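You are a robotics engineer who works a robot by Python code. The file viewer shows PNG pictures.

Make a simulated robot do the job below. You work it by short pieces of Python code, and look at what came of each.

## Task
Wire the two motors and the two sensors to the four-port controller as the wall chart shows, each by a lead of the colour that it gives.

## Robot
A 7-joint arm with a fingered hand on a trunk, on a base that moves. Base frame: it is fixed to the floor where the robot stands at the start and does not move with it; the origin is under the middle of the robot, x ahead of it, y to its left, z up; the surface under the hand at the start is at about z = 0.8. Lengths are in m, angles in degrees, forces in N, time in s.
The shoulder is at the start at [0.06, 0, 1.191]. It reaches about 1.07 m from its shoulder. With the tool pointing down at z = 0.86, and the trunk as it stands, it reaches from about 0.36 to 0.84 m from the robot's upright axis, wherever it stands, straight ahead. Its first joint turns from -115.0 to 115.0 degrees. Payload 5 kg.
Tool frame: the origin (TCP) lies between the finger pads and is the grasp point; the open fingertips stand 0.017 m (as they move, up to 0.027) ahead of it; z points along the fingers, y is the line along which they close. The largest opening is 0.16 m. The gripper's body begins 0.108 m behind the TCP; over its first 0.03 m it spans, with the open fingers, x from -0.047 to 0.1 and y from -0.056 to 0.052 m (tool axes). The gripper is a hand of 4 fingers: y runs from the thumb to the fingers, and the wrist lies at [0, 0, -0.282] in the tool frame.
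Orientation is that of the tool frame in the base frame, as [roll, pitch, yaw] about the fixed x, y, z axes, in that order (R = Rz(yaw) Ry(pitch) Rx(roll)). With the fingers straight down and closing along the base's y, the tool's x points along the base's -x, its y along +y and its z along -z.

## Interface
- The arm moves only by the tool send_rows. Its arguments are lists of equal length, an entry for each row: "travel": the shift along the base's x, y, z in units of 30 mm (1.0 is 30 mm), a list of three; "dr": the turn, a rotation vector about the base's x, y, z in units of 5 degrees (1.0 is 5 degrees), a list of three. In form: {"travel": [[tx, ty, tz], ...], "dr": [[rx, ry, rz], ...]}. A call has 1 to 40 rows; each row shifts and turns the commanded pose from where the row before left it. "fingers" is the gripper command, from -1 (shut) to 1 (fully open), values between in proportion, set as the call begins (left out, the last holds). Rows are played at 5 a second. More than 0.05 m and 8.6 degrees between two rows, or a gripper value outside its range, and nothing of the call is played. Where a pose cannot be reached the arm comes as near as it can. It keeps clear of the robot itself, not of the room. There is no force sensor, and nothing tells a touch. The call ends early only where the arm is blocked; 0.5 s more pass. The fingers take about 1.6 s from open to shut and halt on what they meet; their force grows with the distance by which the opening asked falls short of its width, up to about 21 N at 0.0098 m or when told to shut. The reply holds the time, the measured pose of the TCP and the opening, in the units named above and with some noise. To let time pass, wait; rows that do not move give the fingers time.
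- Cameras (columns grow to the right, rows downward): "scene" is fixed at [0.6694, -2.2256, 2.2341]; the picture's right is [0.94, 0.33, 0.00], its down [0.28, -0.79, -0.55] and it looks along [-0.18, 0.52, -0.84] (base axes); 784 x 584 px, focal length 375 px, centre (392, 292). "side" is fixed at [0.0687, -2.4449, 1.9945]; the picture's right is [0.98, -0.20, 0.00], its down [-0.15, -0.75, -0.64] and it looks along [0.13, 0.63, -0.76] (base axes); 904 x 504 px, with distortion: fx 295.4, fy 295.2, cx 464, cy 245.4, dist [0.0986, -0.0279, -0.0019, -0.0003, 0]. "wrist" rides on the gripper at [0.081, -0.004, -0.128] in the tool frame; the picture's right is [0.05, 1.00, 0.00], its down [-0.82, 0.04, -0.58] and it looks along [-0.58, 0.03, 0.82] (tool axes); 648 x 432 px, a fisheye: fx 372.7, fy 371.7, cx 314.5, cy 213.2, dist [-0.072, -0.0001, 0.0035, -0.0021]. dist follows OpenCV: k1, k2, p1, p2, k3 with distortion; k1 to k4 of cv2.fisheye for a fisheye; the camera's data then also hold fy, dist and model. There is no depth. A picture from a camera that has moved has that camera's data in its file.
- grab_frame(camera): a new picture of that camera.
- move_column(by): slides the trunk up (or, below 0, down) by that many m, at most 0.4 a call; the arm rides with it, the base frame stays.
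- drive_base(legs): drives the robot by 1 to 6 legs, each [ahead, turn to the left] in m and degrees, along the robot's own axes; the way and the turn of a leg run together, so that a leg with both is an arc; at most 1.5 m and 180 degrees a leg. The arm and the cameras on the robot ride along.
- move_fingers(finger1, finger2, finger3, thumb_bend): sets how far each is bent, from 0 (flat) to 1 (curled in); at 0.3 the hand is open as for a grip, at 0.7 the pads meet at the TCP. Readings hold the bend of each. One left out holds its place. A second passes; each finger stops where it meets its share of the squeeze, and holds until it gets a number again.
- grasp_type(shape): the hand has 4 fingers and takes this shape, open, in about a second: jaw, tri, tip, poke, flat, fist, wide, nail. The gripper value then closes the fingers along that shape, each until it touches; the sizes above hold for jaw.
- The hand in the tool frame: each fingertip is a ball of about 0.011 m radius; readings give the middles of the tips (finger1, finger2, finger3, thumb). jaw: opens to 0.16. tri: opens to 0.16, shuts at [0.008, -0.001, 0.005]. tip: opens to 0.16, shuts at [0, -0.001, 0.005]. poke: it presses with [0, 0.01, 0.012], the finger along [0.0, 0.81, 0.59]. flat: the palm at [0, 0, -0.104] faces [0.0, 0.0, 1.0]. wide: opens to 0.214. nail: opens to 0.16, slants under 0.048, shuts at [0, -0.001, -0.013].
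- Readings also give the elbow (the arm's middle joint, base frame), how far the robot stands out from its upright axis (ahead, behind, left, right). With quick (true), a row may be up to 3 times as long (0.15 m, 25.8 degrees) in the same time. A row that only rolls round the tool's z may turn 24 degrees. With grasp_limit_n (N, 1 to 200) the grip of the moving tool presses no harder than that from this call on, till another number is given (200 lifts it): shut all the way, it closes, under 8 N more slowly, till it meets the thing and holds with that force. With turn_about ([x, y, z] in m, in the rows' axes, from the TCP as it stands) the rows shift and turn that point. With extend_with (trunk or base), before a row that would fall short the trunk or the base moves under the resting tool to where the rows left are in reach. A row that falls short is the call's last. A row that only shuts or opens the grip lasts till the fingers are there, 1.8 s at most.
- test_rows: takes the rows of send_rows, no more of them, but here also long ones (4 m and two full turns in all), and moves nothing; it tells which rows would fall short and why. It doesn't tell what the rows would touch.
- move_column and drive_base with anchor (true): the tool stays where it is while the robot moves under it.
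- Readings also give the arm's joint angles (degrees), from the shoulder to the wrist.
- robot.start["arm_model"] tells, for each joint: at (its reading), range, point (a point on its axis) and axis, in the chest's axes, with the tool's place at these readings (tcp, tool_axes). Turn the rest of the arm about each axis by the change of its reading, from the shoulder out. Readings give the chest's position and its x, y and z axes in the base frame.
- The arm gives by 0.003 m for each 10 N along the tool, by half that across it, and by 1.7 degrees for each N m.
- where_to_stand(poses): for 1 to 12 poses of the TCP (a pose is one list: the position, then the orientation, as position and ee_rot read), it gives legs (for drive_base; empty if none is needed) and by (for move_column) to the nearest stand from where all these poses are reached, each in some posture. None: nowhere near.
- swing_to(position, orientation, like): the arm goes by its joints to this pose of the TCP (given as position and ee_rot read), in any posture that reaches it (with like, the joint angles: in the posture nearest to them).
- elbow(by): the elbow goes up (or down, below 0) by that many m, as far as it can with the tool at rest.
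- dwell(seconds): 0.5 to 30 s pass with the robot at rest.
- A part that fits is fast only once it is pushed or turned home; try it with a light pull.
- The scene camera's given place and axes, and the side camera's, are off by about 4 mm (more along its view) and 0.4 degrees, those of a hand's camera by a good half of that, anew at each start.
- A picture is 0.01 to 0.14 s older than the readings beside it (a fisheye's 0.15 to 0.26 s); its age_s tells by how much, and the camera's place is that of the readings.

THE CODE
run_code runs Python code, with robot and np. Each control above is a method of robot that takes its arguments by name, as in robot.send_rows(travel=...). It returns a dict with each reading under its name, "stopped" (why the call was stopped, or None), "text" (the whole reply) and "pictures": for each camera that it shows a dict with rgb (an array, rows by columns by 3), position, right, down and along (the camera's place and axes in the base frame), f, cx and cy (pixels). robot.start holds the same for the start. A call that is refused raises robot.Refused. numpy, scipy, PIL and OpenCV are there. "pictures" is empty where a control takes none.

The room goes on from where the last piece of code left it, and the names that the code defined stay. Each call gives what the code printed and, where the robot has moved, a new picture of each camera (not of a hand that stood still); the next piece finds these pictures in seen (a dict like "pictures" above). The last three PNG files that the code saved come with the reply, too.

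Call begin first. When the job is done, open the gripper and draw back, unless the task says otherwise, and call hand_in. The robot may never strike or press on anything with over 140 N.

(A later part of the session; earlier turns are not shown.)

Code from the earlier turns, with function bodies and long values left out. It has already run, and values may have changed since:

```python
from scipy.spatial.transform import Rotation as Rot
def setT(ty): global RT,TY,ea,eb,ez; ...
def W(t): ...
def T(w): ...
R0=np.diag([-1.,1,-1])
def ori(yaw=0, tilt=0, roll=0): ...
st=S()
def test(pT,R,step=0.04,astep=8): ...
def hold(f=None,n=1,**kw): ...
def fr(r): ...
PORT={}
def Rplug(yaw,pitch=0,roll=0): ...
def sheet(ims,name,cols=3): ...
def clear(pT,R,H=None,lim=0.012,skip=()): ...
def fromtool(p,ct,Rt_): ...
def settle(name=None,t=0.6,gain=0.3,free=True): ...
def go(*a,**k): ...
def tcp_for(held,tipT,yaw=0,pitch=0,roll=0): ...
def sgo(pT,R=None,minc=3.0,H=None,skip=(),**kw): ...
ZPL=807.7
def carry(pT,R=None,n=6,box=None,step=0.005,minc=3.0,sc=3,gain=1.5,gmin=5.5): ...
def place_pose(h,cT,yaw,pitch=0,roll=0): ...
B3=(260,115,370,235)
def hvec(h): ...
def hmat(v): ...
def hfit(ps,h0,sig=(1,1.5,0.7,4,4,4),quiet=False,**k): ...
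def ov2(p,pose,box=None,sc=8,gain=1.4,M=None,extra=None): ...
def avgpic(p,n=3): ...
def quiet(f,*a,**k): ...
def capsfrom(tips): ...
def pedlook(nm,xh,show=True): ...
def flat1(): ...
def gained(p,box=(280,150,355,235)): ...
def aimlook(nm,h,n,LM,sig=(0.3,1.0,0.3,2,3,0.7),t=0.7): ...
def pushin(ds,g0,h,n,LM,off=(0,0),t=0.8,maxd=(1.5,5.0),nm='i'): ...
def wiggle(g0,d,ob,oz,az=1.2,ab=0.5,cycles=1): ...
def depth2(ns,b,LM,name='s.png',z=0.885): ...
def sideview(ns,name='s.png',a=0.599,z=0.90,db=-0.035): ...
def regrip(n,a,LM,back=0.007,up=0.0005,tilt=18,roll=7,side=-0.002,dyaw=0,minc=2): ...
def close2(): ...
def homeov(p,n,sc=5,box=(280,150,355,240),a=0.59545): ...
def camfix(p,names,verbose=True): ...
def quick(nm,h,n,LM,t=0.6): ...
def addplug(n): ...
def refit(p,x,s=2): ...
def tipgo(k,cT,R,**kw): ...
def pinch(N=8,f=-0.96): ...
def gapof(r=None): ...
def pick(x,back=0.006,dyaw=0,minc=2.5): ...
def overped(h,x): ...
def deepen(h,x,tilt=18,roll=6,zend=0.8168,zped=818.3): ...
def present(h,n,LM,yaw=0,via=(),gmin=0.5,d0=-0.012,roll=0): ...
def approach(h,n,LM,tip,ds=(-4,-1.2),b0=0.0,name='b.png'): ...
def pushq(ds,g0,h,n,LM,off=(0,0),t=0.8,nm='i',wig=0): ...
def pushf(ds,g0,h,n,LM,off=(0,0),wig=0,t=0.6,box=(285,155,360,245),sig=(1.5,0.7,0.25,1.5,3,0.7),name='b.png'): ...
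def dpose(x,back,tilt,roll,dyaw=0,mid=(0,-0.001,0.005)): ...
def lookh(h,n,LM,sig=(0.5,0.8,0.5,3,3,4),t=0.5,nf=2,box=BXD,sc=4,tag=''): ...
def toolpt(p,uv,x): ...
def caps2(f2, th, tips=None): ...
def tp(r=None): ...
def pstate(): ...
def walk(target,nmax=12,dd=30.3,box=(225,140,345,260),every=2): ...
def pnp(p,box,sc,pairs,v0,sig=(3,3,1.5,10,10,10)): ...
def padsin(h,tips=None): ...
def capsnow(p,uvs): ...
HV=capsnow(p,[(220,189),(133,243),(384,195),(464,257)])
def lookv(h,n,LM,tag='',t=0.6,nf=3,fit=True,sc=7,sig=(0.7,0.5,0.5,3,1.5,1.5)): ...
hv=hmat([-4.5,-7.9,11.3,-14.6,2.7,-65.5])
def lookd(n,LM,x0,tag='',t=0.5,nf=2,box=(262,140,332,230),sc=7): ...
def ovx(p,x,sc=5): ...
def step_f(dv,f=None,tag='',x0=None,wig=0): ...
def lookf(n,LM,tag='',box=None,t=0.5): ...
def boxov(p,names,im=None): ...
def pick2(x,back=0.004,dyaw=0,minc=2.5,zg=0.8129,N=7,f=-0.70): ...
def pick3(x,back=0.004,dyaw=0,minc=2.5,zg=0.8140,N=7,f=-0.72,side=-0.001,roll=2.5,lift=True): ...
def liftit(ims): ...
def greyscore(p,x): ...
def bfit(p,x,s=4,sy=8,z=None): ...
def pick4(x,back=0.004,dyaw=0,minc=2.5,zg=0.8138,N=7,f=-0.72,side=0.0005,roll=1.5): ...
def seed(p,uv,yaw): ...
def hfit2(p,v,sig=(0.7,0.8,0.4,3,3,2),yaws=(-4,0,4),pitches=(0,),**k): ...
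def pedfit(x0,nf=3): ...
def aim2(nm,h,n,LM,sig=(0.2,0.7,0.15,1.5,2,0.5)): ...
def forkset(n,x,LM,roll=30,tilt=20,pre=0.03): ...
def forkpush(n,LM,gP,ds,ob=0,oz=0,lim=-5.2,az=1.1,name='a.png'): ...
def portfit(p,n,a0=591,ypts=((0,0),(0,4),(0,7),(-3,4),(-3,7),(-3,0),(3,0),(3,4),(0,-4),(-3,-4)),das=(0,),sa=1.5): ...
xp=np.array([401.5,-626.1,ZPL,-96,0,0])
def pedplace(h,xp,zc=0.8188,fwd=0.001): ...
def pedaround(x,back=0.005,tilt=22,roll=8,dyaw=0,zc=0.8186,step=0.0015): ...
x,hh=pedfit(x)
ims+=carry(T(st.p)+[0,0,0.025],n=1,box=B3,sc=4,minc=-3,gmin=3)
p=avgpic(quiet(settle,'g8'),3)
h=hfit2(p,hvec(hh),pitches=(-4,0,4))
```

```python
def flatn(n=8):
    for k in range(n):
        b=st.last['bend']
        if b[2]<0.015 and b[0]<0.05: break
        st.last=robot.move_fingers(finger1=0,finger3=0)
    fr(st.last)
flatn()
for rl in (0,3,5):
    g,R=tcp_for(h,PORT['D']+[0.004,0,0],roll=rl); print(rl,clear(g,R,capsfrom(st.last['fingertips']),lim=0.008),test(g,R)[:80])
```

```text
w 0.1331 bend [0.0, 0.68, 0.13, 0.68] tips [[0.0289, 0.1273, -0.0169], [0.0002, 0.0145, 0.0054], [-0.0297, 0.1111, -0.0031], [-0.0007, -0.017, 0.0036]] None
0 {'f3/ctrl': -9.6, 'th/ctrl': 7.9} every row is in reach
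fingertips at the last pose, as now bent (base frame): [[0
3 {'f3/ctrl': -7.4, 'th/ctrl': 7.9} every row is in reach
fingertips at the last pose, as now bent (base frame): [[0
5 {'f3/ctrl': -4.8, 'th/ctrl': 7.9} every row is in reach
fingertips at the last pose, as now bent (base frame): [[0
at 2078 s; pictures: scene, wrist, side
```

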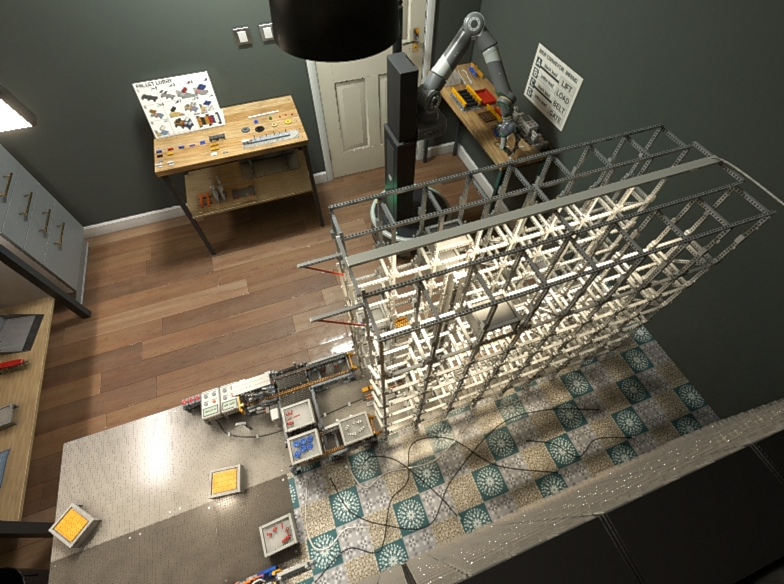

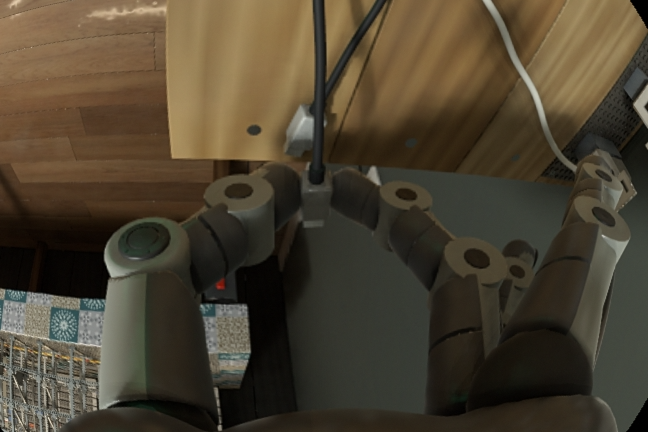

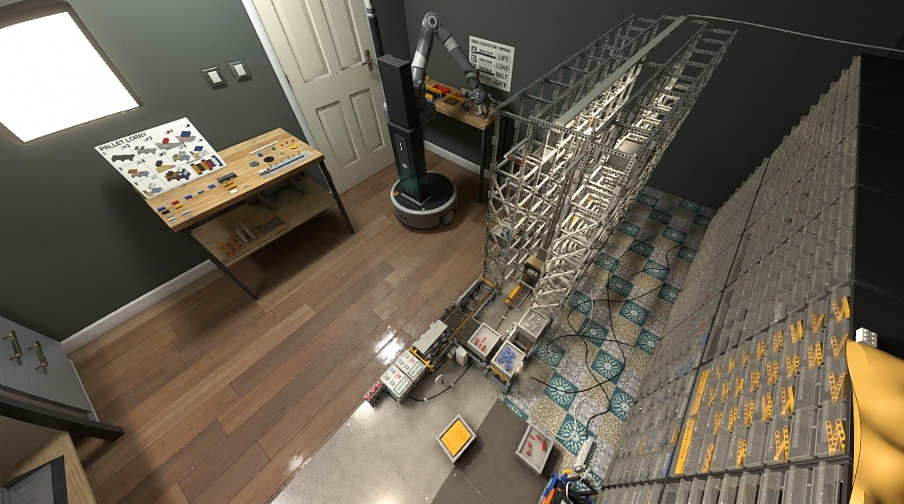

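```python
def flat3(n=6,thr=0.015):
    for k in range(n):
        if st.last['bend'][2]<=thr: break
        robot.move_fingers(finger3=round(st.last['bend'][2]+0.08,2)); st.last=robot.move_fingers(finger3=0)
        if st.last['bend'][2]>thr: st.last=robot.move_fingers(finger3=0)
        print(st.last['bend'])
    fr(st.last)
flat3()
for rl in (0,3,5):
    g,R=tcp_for(h,PORT['D']+[0.004,0,0],roll=rl); print(rl,clear(g,R,capsfrom(st.last['fingertips']),lim=0.008))
```

```text
[0.0, 0.68, 0.13, 0.68]
[0.0, 0.68, 0.13, 0.68]
[0.0, 0.68, 0.13, 0.68]
[0.0, 0.68, 0.13, 0.68]
[0.0, 0.68, 0.13, 0.68]
[0.0, 0.68, 0.13, 0.68]
w 0.1331 bend [0.0, 0.68, 0.13, 0.68] tips [[0.0289, 0.1273, -0.0169], [0.0002, 0.0145, 0.0054], [-0.0297, 0.1111, -0.0031], [-0.0007, -0.017, 0.0036]] None
0 {'f3/ctrl': -9.6, 'th/ctrl': 7.9}
3 {'f3/ctrl': -7.4, 'th/ctrl': 7.9}
5 {'f3/ctrl': -4.8, 'th/ctrl': 7.9}
at 2095 s; pictures: scene, wrist, side
```

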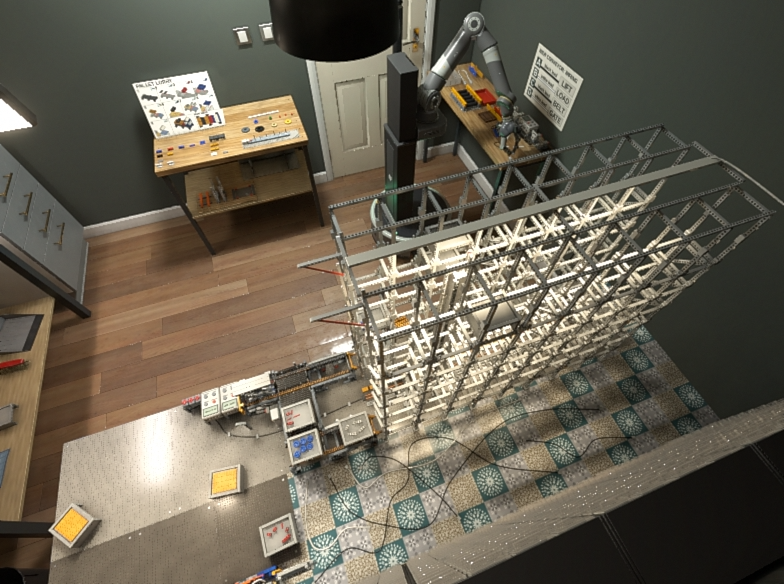

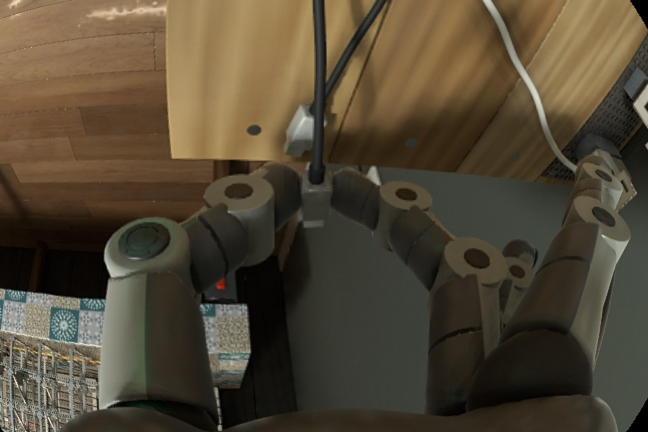

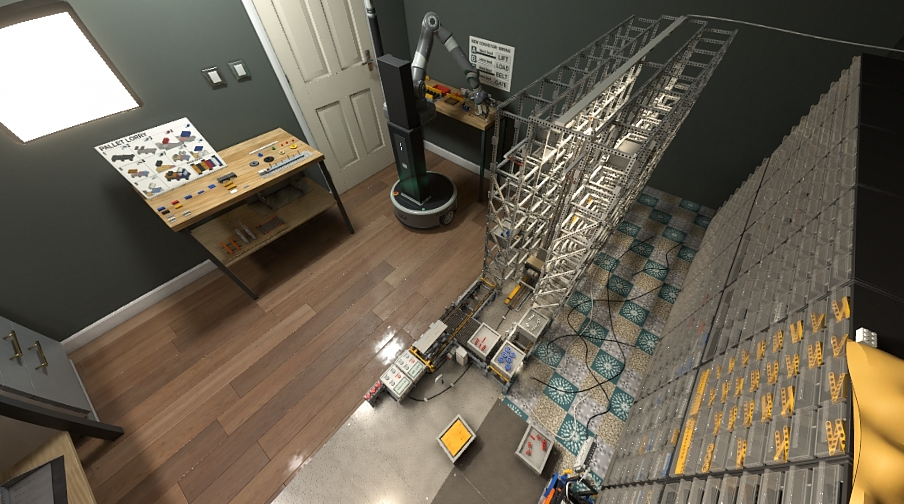

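```python
r=robot.move_fingers(finger3=0.32); fr(r)
r=robot.move_fingers(finger3=0.0); fr(r)
r=robot.move_fingers(finger3=0.0); fr(r); st.last=r
```

```text
w 0.1331 bend [0.0, 0.68, 0.13, 0.68] tips [[0.0289, 0.1273, -0.0169], [0.0002, 0.0145, 0.0054], [-0.0297, 0.1111, -0.0031], [-0.0007, -0.017, 0.0036]] None
w 0.1331 bend [0.0, 0.68, 0.13, 0.68] tips [[0.0289, 0.1273, -0.0169], [0.0002, 0.0145, 0.0054], [-0.0297, 0.1111, -0.0031], [-0.0007, -0.017, 0.0036]] None
w 0.1331 bend [0.0, 0.68, 0.13, 0.68] tips [[0.0289, 0.1273, -0.0169], [0.0002, 0.0145, 0.0054], [-0.0297, 0.1111, -0.0031], [-0.0007, -0.017, 0.0036]] None
at 2097 s; pictures: scene, wrist, side
```

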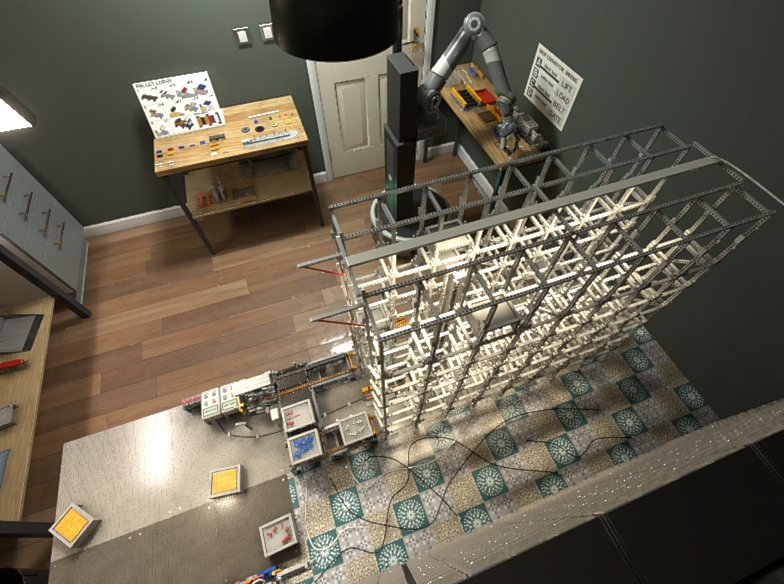

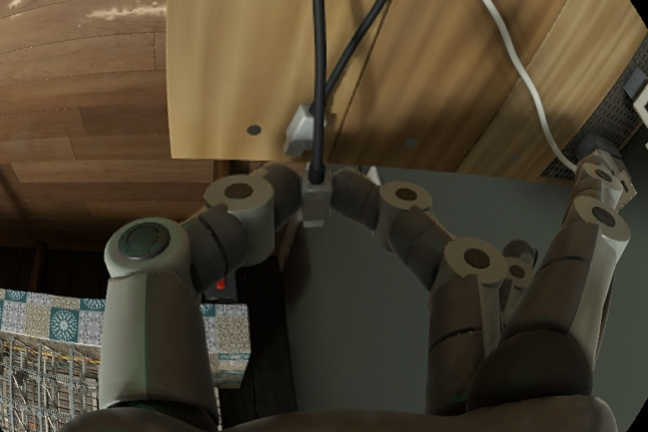

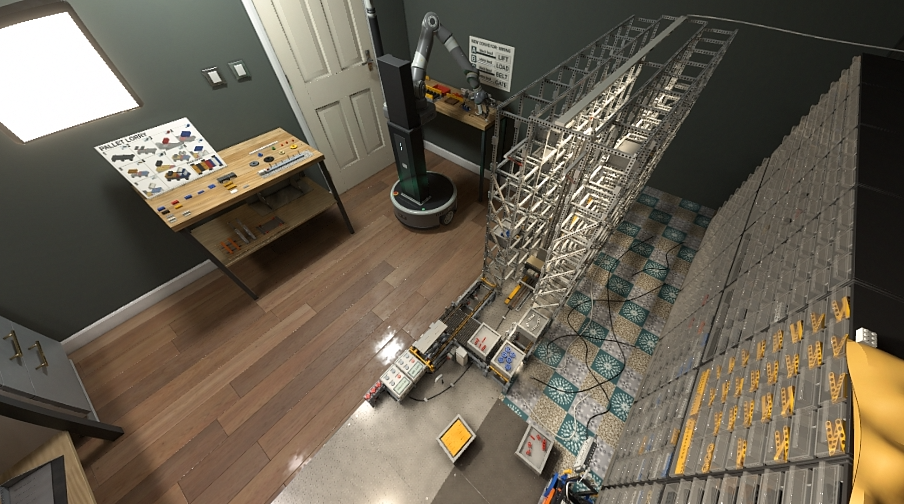

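```python
hold(None,1,grasp_limit_n=12); print(tp())
r=robot.move_fingers(finger3=0.0); fr(r)
r=robot.move_fingers(finger3=0.0); fr(r); st.last=r
flat3(2)
```

```text
f2 [14.5  5.4] th [-17.    3.6] dist 31.6 ang 3.3 bend [0.0, 0.68, 0.12, 0.68]
w 0.1331 bend [0.0, 0.68, 0.07, 0.68] tips [[0.0289, 0.1273, -0.0169], [0.0002, 0.0145, 0.0054], [-0.0295, 0.1166, -0.0079], [-0.0007, -0.017, 0.0036]] None
w 0.1331 bend [0.0, 0.68, 0.06, 0.68] tips [[0.0289, 0.1273, -0.0169], [0.0002, 0.0145, 0.0054], [-0.0291, 0.1185, -0.0089], [-0.0007, -0.017, 0.0036]] None
[0.0, 0.68, 0.01, 0.68]
w 0.1331 bend [0.0, 0.68, 0.01, 0.68] tips [[0.0289, 0.1273, -0.0169], [0.0002, 0.0145, 0.0054], [-0.029, 0.1257, -0.0159], [-0.0007, -0.017, 0.0036]] None
at 2101 s; pictures: scene, wrist, side
```

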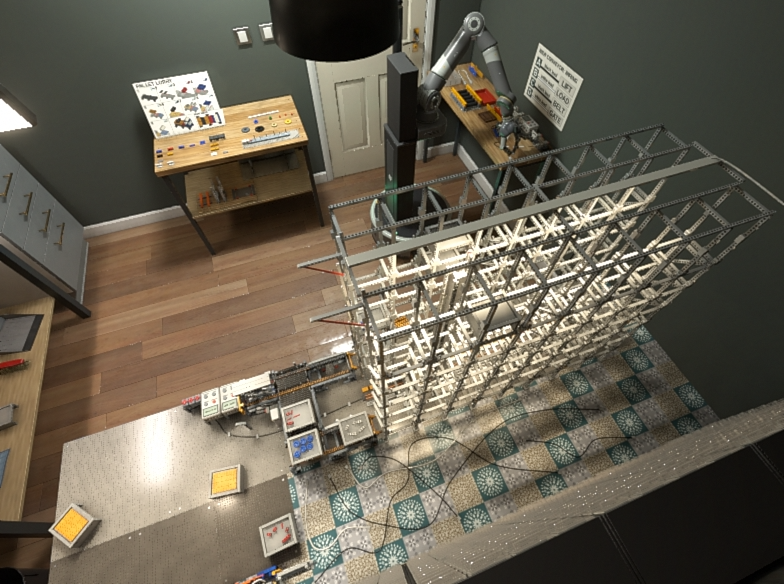

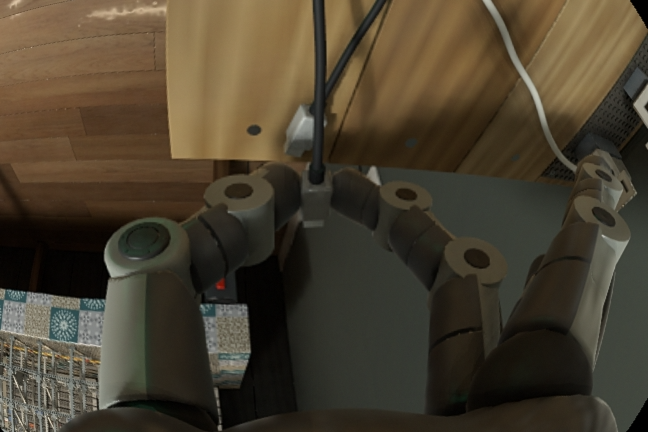

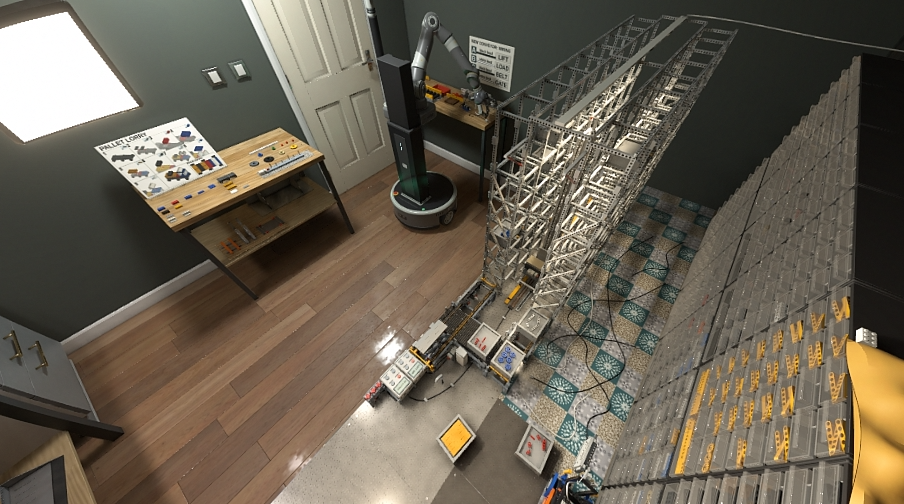

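```python
LMC=('C','D','GATE','BELT')
for rl in (0,3,5):
    g,R=tcp_for(h,PORT['D']+[0.004,0,0],roll=rl); print(rl,clear(g,R,capsfrom(st.last['fingertips']),lim=0.008))
g1,R1=tcp_for(h,[0.43,-0.61,0.875],yaw=-65); g2,R2=tcp_for(h,[0.50,-0.54,0.885],yaw=-30); g3,R3=tcp_for(h,[0.555,-0.47,0.885],yaw=-5,roll=3)
p,h1,tip=present(h,'D',('C','GATE','BELT'),via=[(g1,R1),(g2,R2),(g3,R3)],gmin=4,roll=3.5)
```

```text
0 {'th/ctrl': 7.9, 'f3/LIFTlab': 0.5}
3 {'th/ctrl': 7.9, 'f3/LIFTlab': 6.0}
5 {'th/ctrl': 7.9}
gaps [np.float64(7.5), np.float64(7.5)] [0.0002 0.0145 0.0054] [-0.0007 -0.017   0.0036]
gaps [np.float64(7.5), np.float64(7.5)] [0.0002 0.0145 0.0054] [-0.0007 -0.017   0.0036]
gaps [np.float64(7.5), np.float64(7.5)] [0.0002 0.0145 0.0054] [-0.0007 -0.017   0.0036]
gaps [np.float64(7.5), np.float64(7.5)] [0.0002 0.0145 0.0054] [-0.0007 -0.017   0.0036]
gaps [np.float64(7.5), np.float64(7.5)] [0.0002 0.0145 0.0054] [-0.0007 -0.017   0.0036]
l0 true-cmd [0.21 0.38 1.67] h [ -5.    0.5   7.4 -16.2   0.7  -6.9] tip [-11.87   0.93   1.84] ypr [0.6 0.4 3.4] port {'L': (-0.31, 101), 'R': (-0.19, 105), 'T': (0.07, 91)}
at 2118 s; pictures: scene, wrist, side, a.png
```

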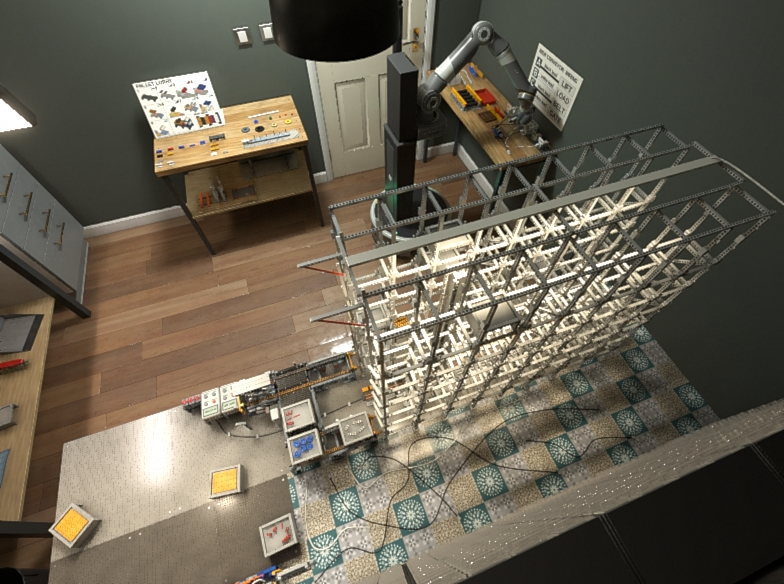

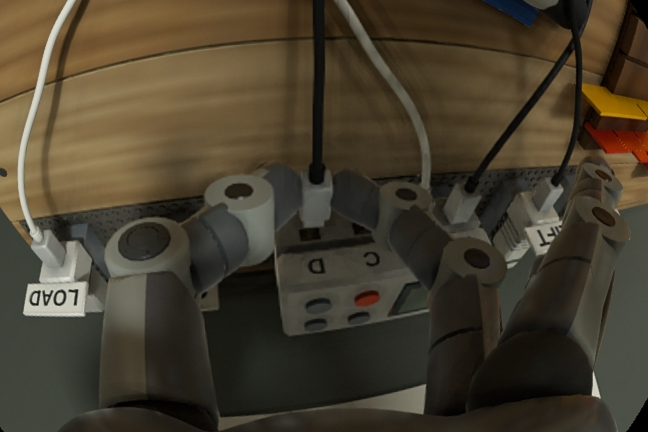

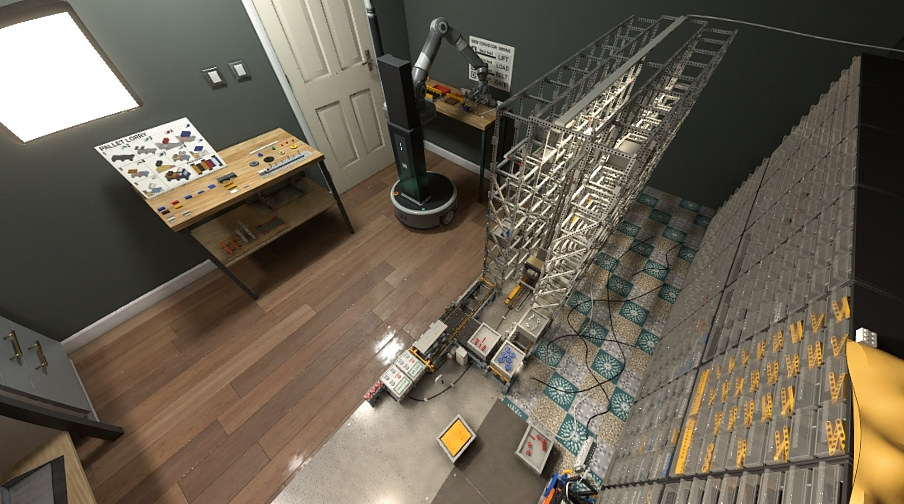

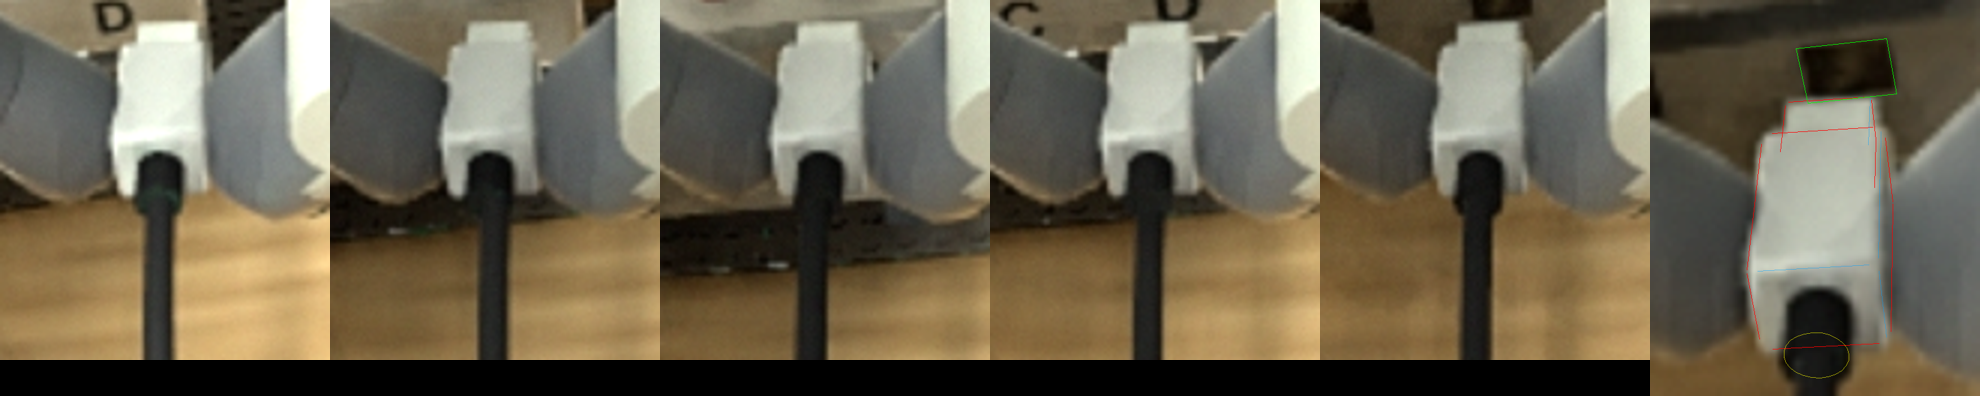

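```python
LMx=('C','GATE','BELT'); h=h1; ims=[]
rel=tip-np.array([0,-0.25,0.07])
for d in (-5,-3,-1.3):
    go(T(st.p)+(np.array([d,0,0.1])-rel)/1000,step=0.002 if d<-4 else 0.001)
    p,h,rel=aim2('l',h,'D',LMx); ims.append(aimlook.im); print(camfix.used)
sheet(ims,'b.png',3)
```

```text
l true-cmd [0.12 0.66 2.57] h [ -4.9   0.5   7.4 -16.2   0.8  -6.9] tip [-5.11  0.09  1.08] ypr [0.7 0.4 3.4] port {'L': (-0.29, 66), 'R': (-0.21, 147), 'T': (0.36, 69)}
   rel [-5.11  0.34  0.72]
[]
l true-cmd [0.93 0.53 1.03] h [ -4.9   0.5   7.4 -16.3   0.7  -7. ] tip [-2.21 -0.47 -1.12] ypr [0.5 0.3 3.4] port {'L': (-1.07, 60), 'R': (-0.94, 108), 'T': (-0.45, 51)}
   rel [-2.21  0.54 -0.67]
[]
l true-cmd [0.41 0.46 0.89] h [ -4.9   0.5   7.4 -16.3   0.7  -7. ] tip [-1.84 -1.03 -0.47] ypr [0.6 0.3 3.4] port {'L': (-0.42, 43), 'R': (-0.79, 73), 'T': (-0.85, 44)}
   rel [-1.84 -0.42  0.38]
[]
at 2123 s; pictures: scene, wrist, side, b.png
```

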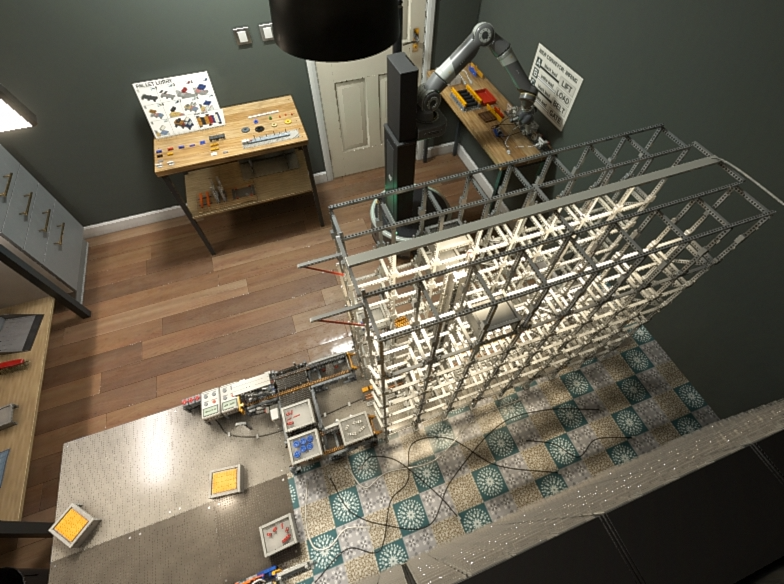

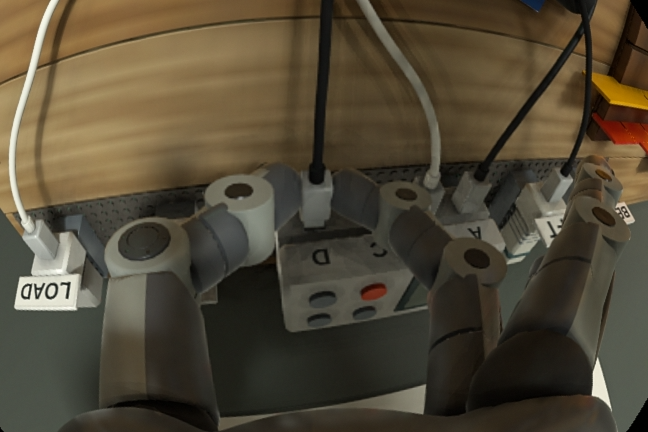

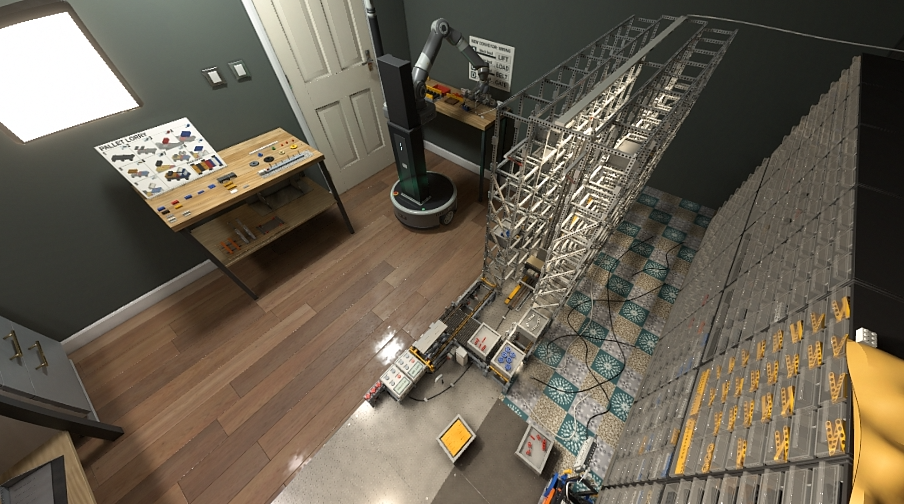

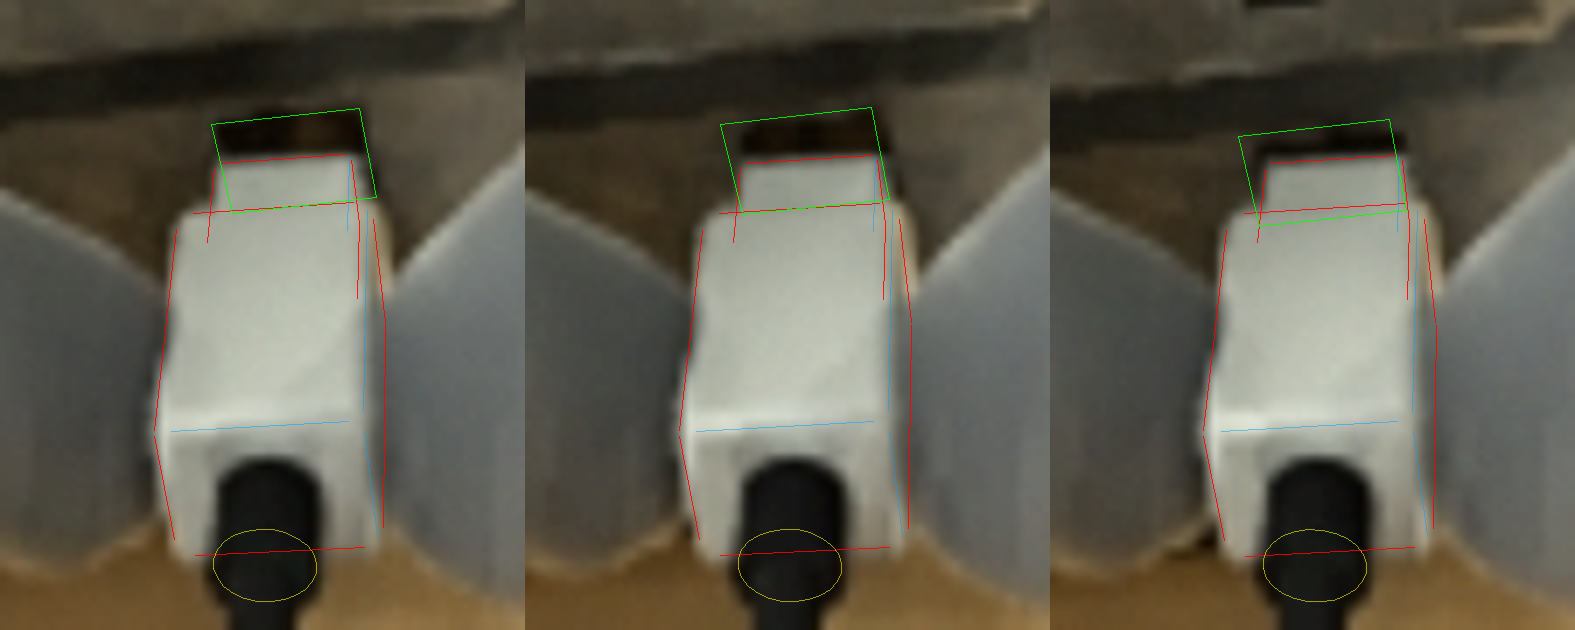

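```python
p=avgpic(quiet(settle,'z',gain=0),2); base=T(p['tcp']-st.p)*1000; print(base)
st.p=st.p+W(base/1000)
g0=T(st.p).copy()
h2=pushf([1.8,3.0,4.2,5.2],g0,h,'D',LMx,off=(0.15,-0.1),box=(280,155,360,250))
```

```text
[0.22378528 0.25281331 0.47086722]
1.8 give [0.1 0.4 1.5] tip(h) [-0.2 -0.7  0.5] tip(fit) [-0.4 -0.7  0.2] ypr [ 0.8 -0.5  3.4] h [-4.7  0.5  7.4] gap 7.5
3.0 give [0.2 1.7 1.1] tip(h) [1.1 0.6 0.1] tip(fit) [ 0.9  0.7 -0.2] ypr [ 0.9 -0.5  3.4] h [-4.7  0.5  7.4] gap 7.5
4.2 give [-0.2  1.5  0.7] tip(h) [ 1.9  0.4 -0.4] tip(fit) [ 2.3  0.3 -0.2] ypr [0.4 0.4 3.2] h [-5.3  0.5  7.4] gap 7.5
5.2 give [-0.4  0.8  0.4] tip(h) [ 2.7 -0.3 -0.7] tip(fit) [ 2.9 -0.3 -0.4] ypr [0.8 0.6 3.2] h [-5.1  0.5  7.4] gap 7.5
at 2128 s; pictures: scene, wrist, side, b.png
```

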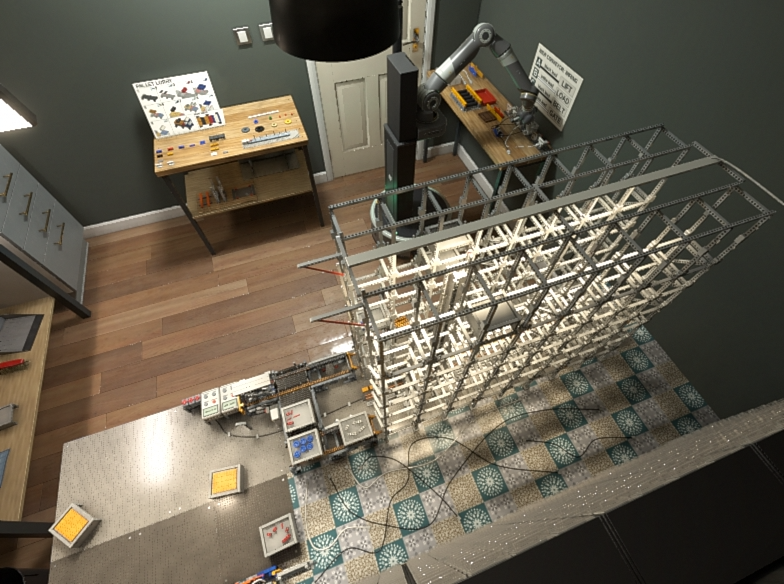

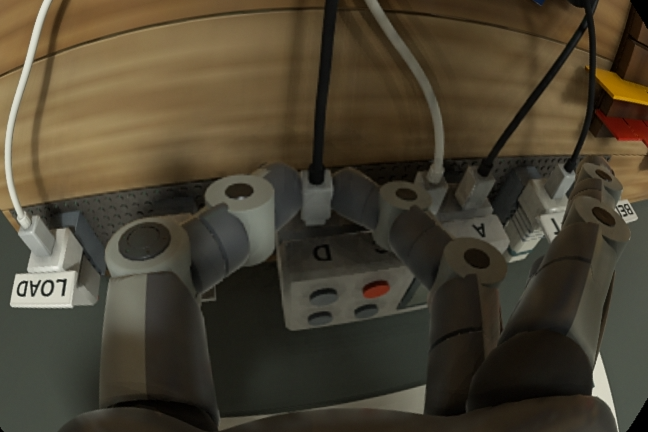

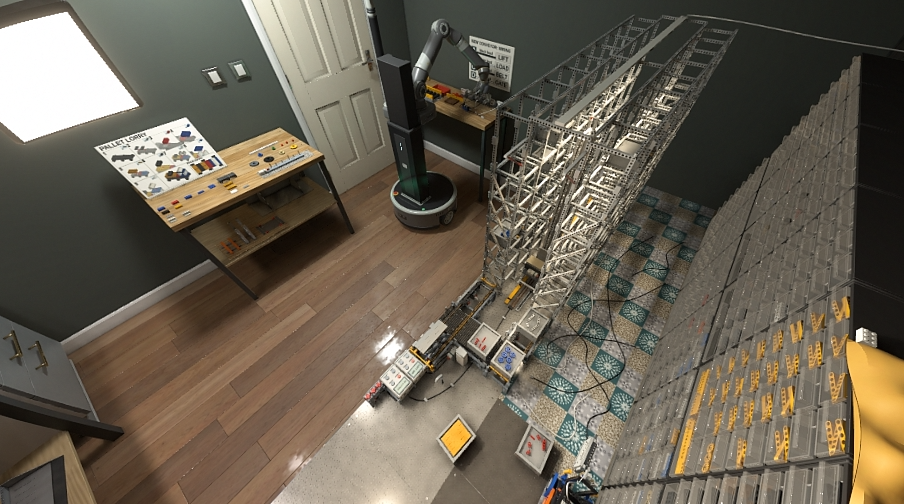

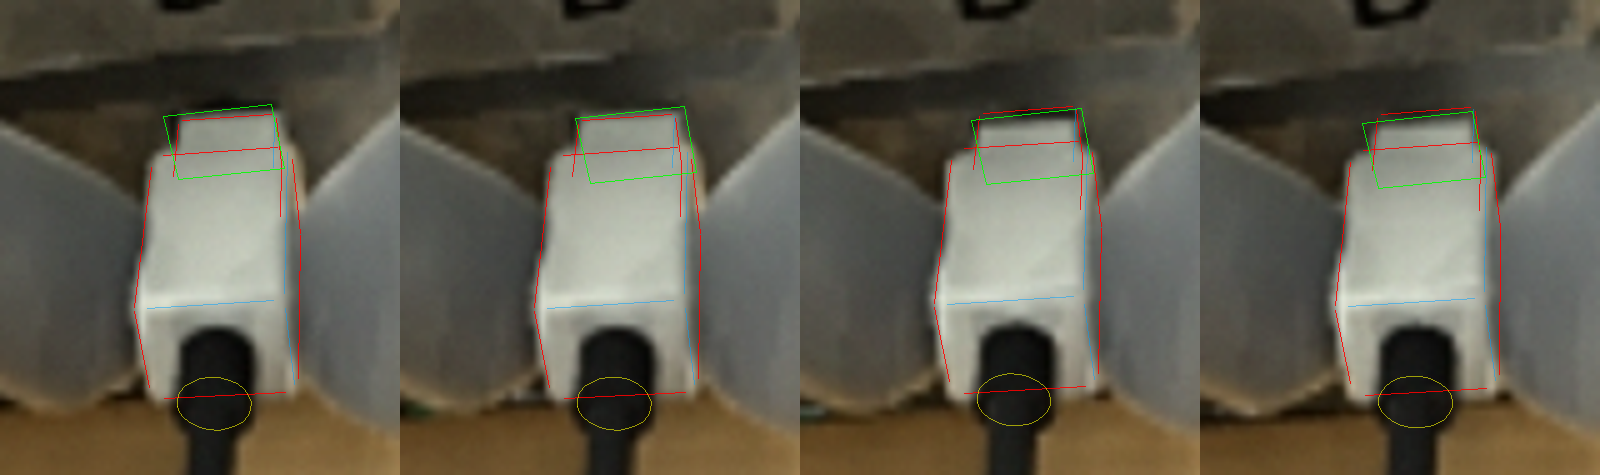

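```python
h2=pushf([6.0,6.7,7.4],g0,h2,'D',LMx,off=(0.0,0.1),box=(280,155,360,250))
```

```text
6.0 give [-0.9  1.   0.3] tip(h) [ 3.3 -0.2 -0.3] tip(fit) [ 3.2  0.1 -0.3] ypr [1.4 0.5 3.2] h [-5.1  0.6  7.3] gap 7.5
6.7 give [-1.2  0.7  0.6] tip(h) [ 3.6 -0.5 -0. ] tip(fit) [ 3.5 -0.1  0. ] ypr [1.5 0.6 3.2] h [-5.   0.7  7.3] gap 7.5
7.4 give [-0.8  0.6  0.7] tip(h) [ 4.7 -0.6  0.1] tip(fit) [ 5.  -0.5  0.9] ypr [0.6 2.3 3.1] h [-5.5  0.7  7.3] gap 6.4
at 2131 s; pictures: scene, wrist, side, b.png
```

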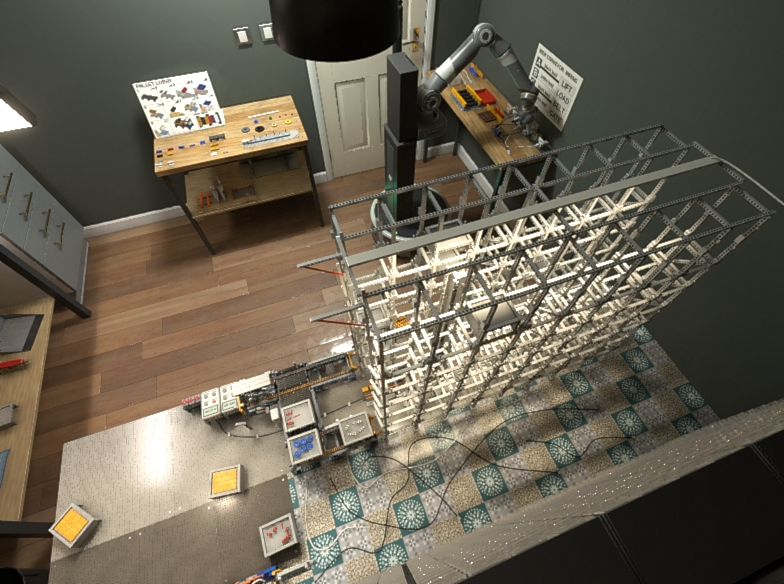

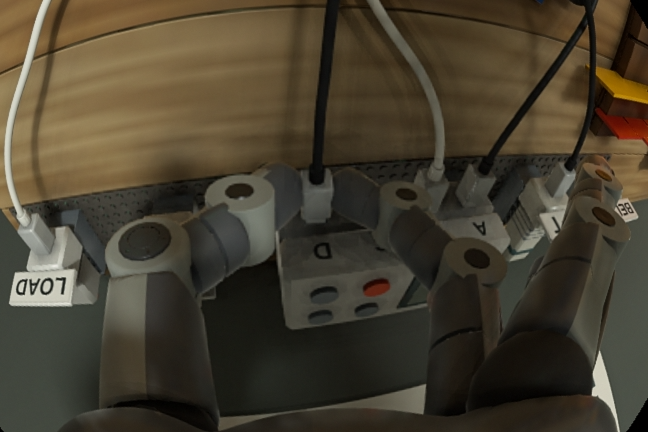

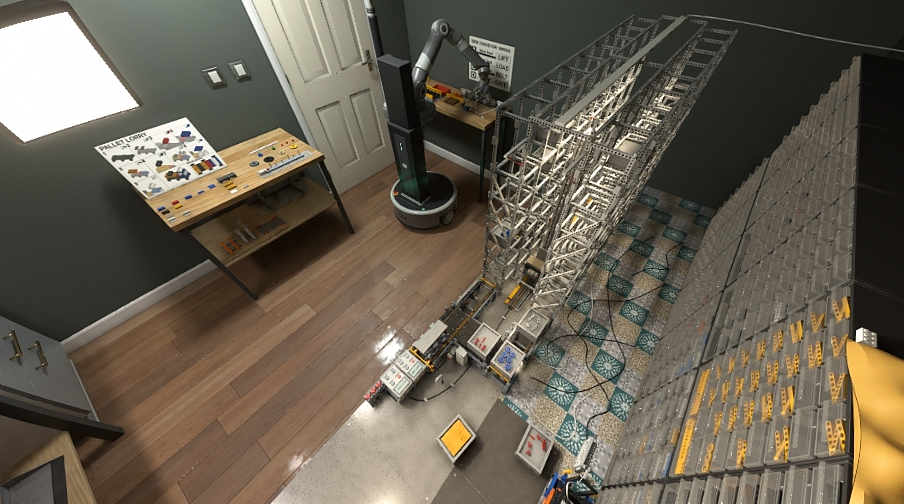

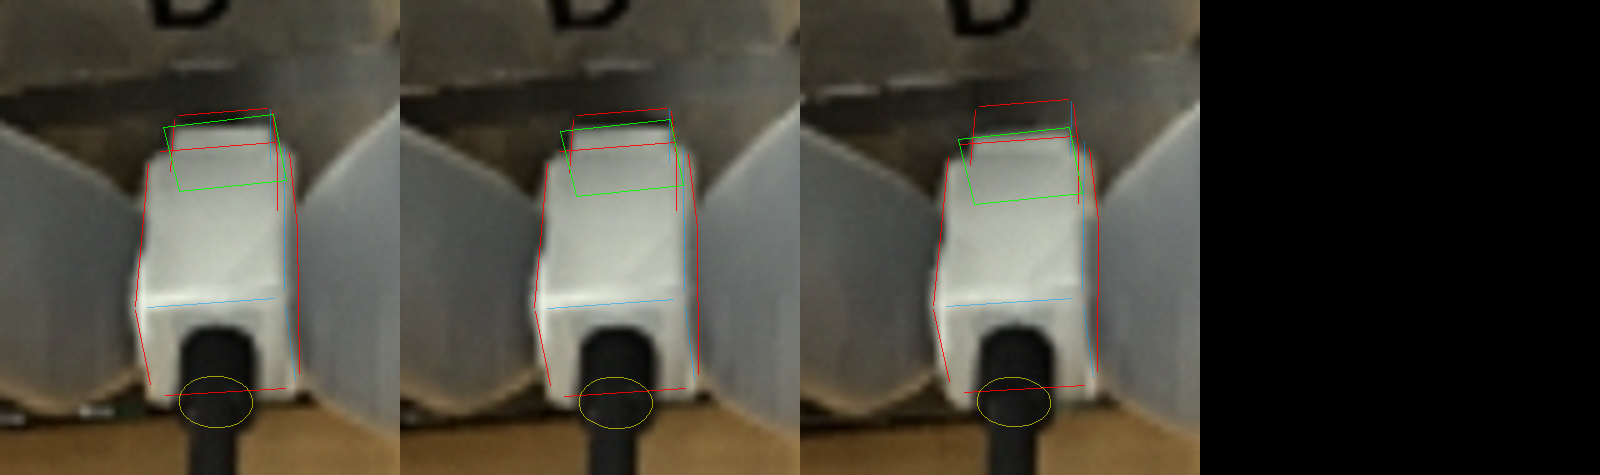

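```python
h3=pushf([8.0,6.3,5.3],g0,h2,'D',LMx,off=(0.0,0.1),box=(280,155,360,250))
```

```text
8.0 give [-1.6  0.3  1.1] tip(h) [ 4.8 -0.8  1.3] tip(fit) [ 4.8 -0.5  1.7] ypr [1.5 3.4 2.7] h [-5.5  0.7  7.3] gap 6.4
6.3 give [-0.5  0.9  0.7] tip(h) [ 4.3 -0.2  0.9] tip(fit) [ 4.5 -0.3  1.7] ypr [0.6 4.4 2.8] h [-5.8  0.7  7.2] gap 6.4
5.3 give [-0.   1.7  0.9] tip(h) [3.8 0.6 1.1] tip(fit) [4.3 0.2 1.4] ypr [-0.2  2.9  3.1] h [-6.   0.6  7.3] gap 6.4
at 2134 s; pictures: scene, wrist, side, b.png
```

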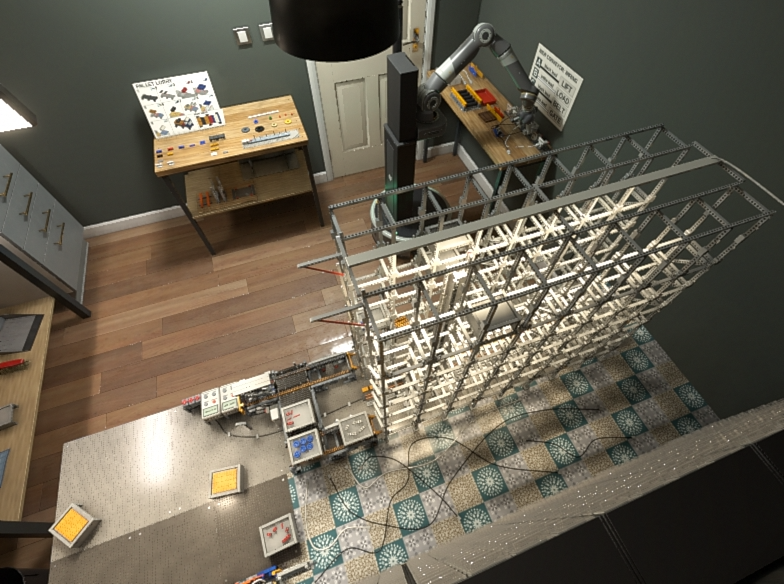

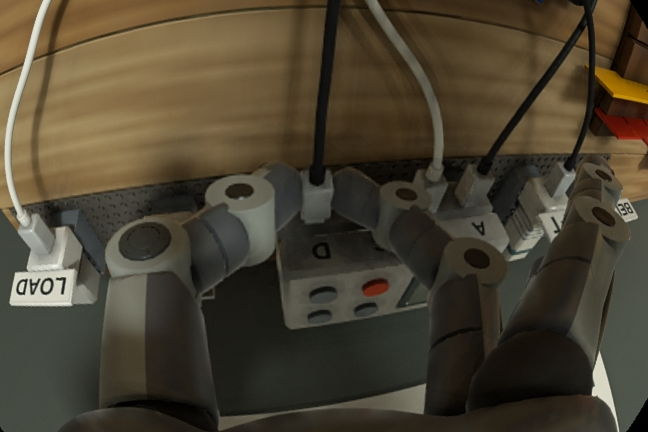

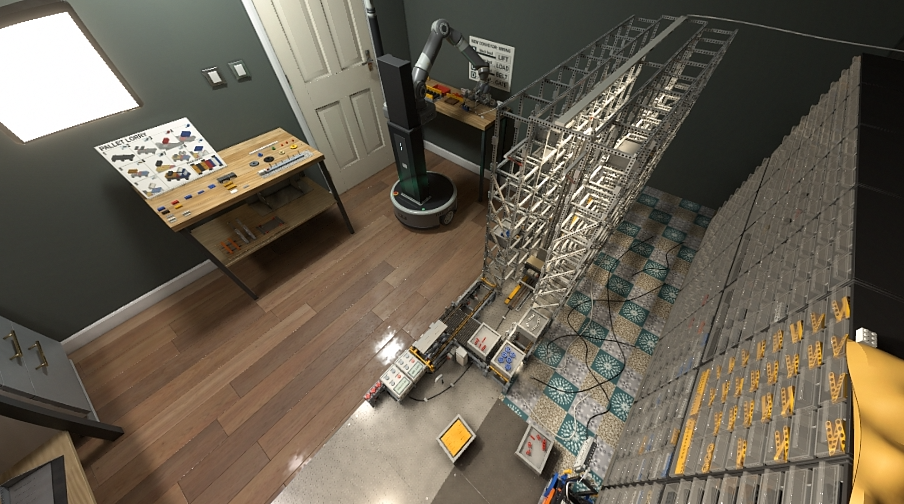

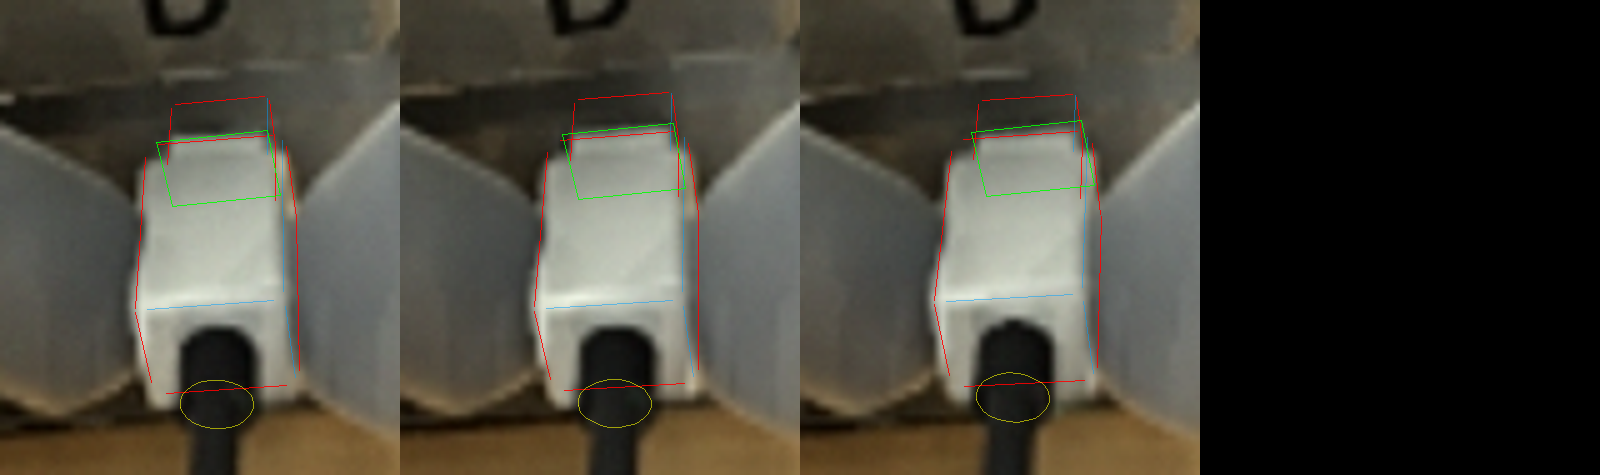

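```python
go(g0+np.array([6.2,0,0.1])/1000,step=0.001)
pts,rs,ns=HV
f2p=pts[ns=='f2']; thp=pts[ns=='th']
print('f2',np.round(f2p[[0,8,9,10,20,21,22]]*1000,1)); print('th',np.round(thp[[0,8,9,10,20,21,22]]*1000,1))
tips=np.zeros((4,3)); tips[1]=f2p[0]; tips[3]=thp[0]
print('V pads in plug',padsin(hv,tips))
g,R=tcp_for(hv,PORT['C']+[0.0035,0,0]); print(g,np.round(Rot.from_matrix(RT.T@R@R0.T).as_euler('ZXY',degrees=True),1),clear(g,R,HV,lim=0.012))
```

```text
f2 [[  0.    2.6   0.9]
 [  0.   20.5 -12.2]
 [  0.   22.8 -13.9]
 [  0.   25.  -15.5]
 [  0.   38.1 -38.1]
 [  0.   39.6 -40.6]
 [  0.   41.  -43.2]]
th [[  0.  -27.1   7.2]
 [  0.  -33.  -14.5]
 [  0.  -33.8 -17.2]
 [  0.  -34.5 -19.9]
 [  0.  -47.8 -41.6]
 [  0.  -49.3 -44. ]
 [  0.  -50.8 -46.5]]
V pads in plug [array([-6.5, -3.6, 13.5]), array([ -6.3, -10.4, -16. ])]
[ 0.58400009 -0.43101586  0.8483897 ] [-6.5 65.4 -8.7] {'th/table': 4.3, 'f2/ctrl': 10.9, 'th/ctrl': 9.7}
at 2135 s; pictures: scene, wrist, side
```

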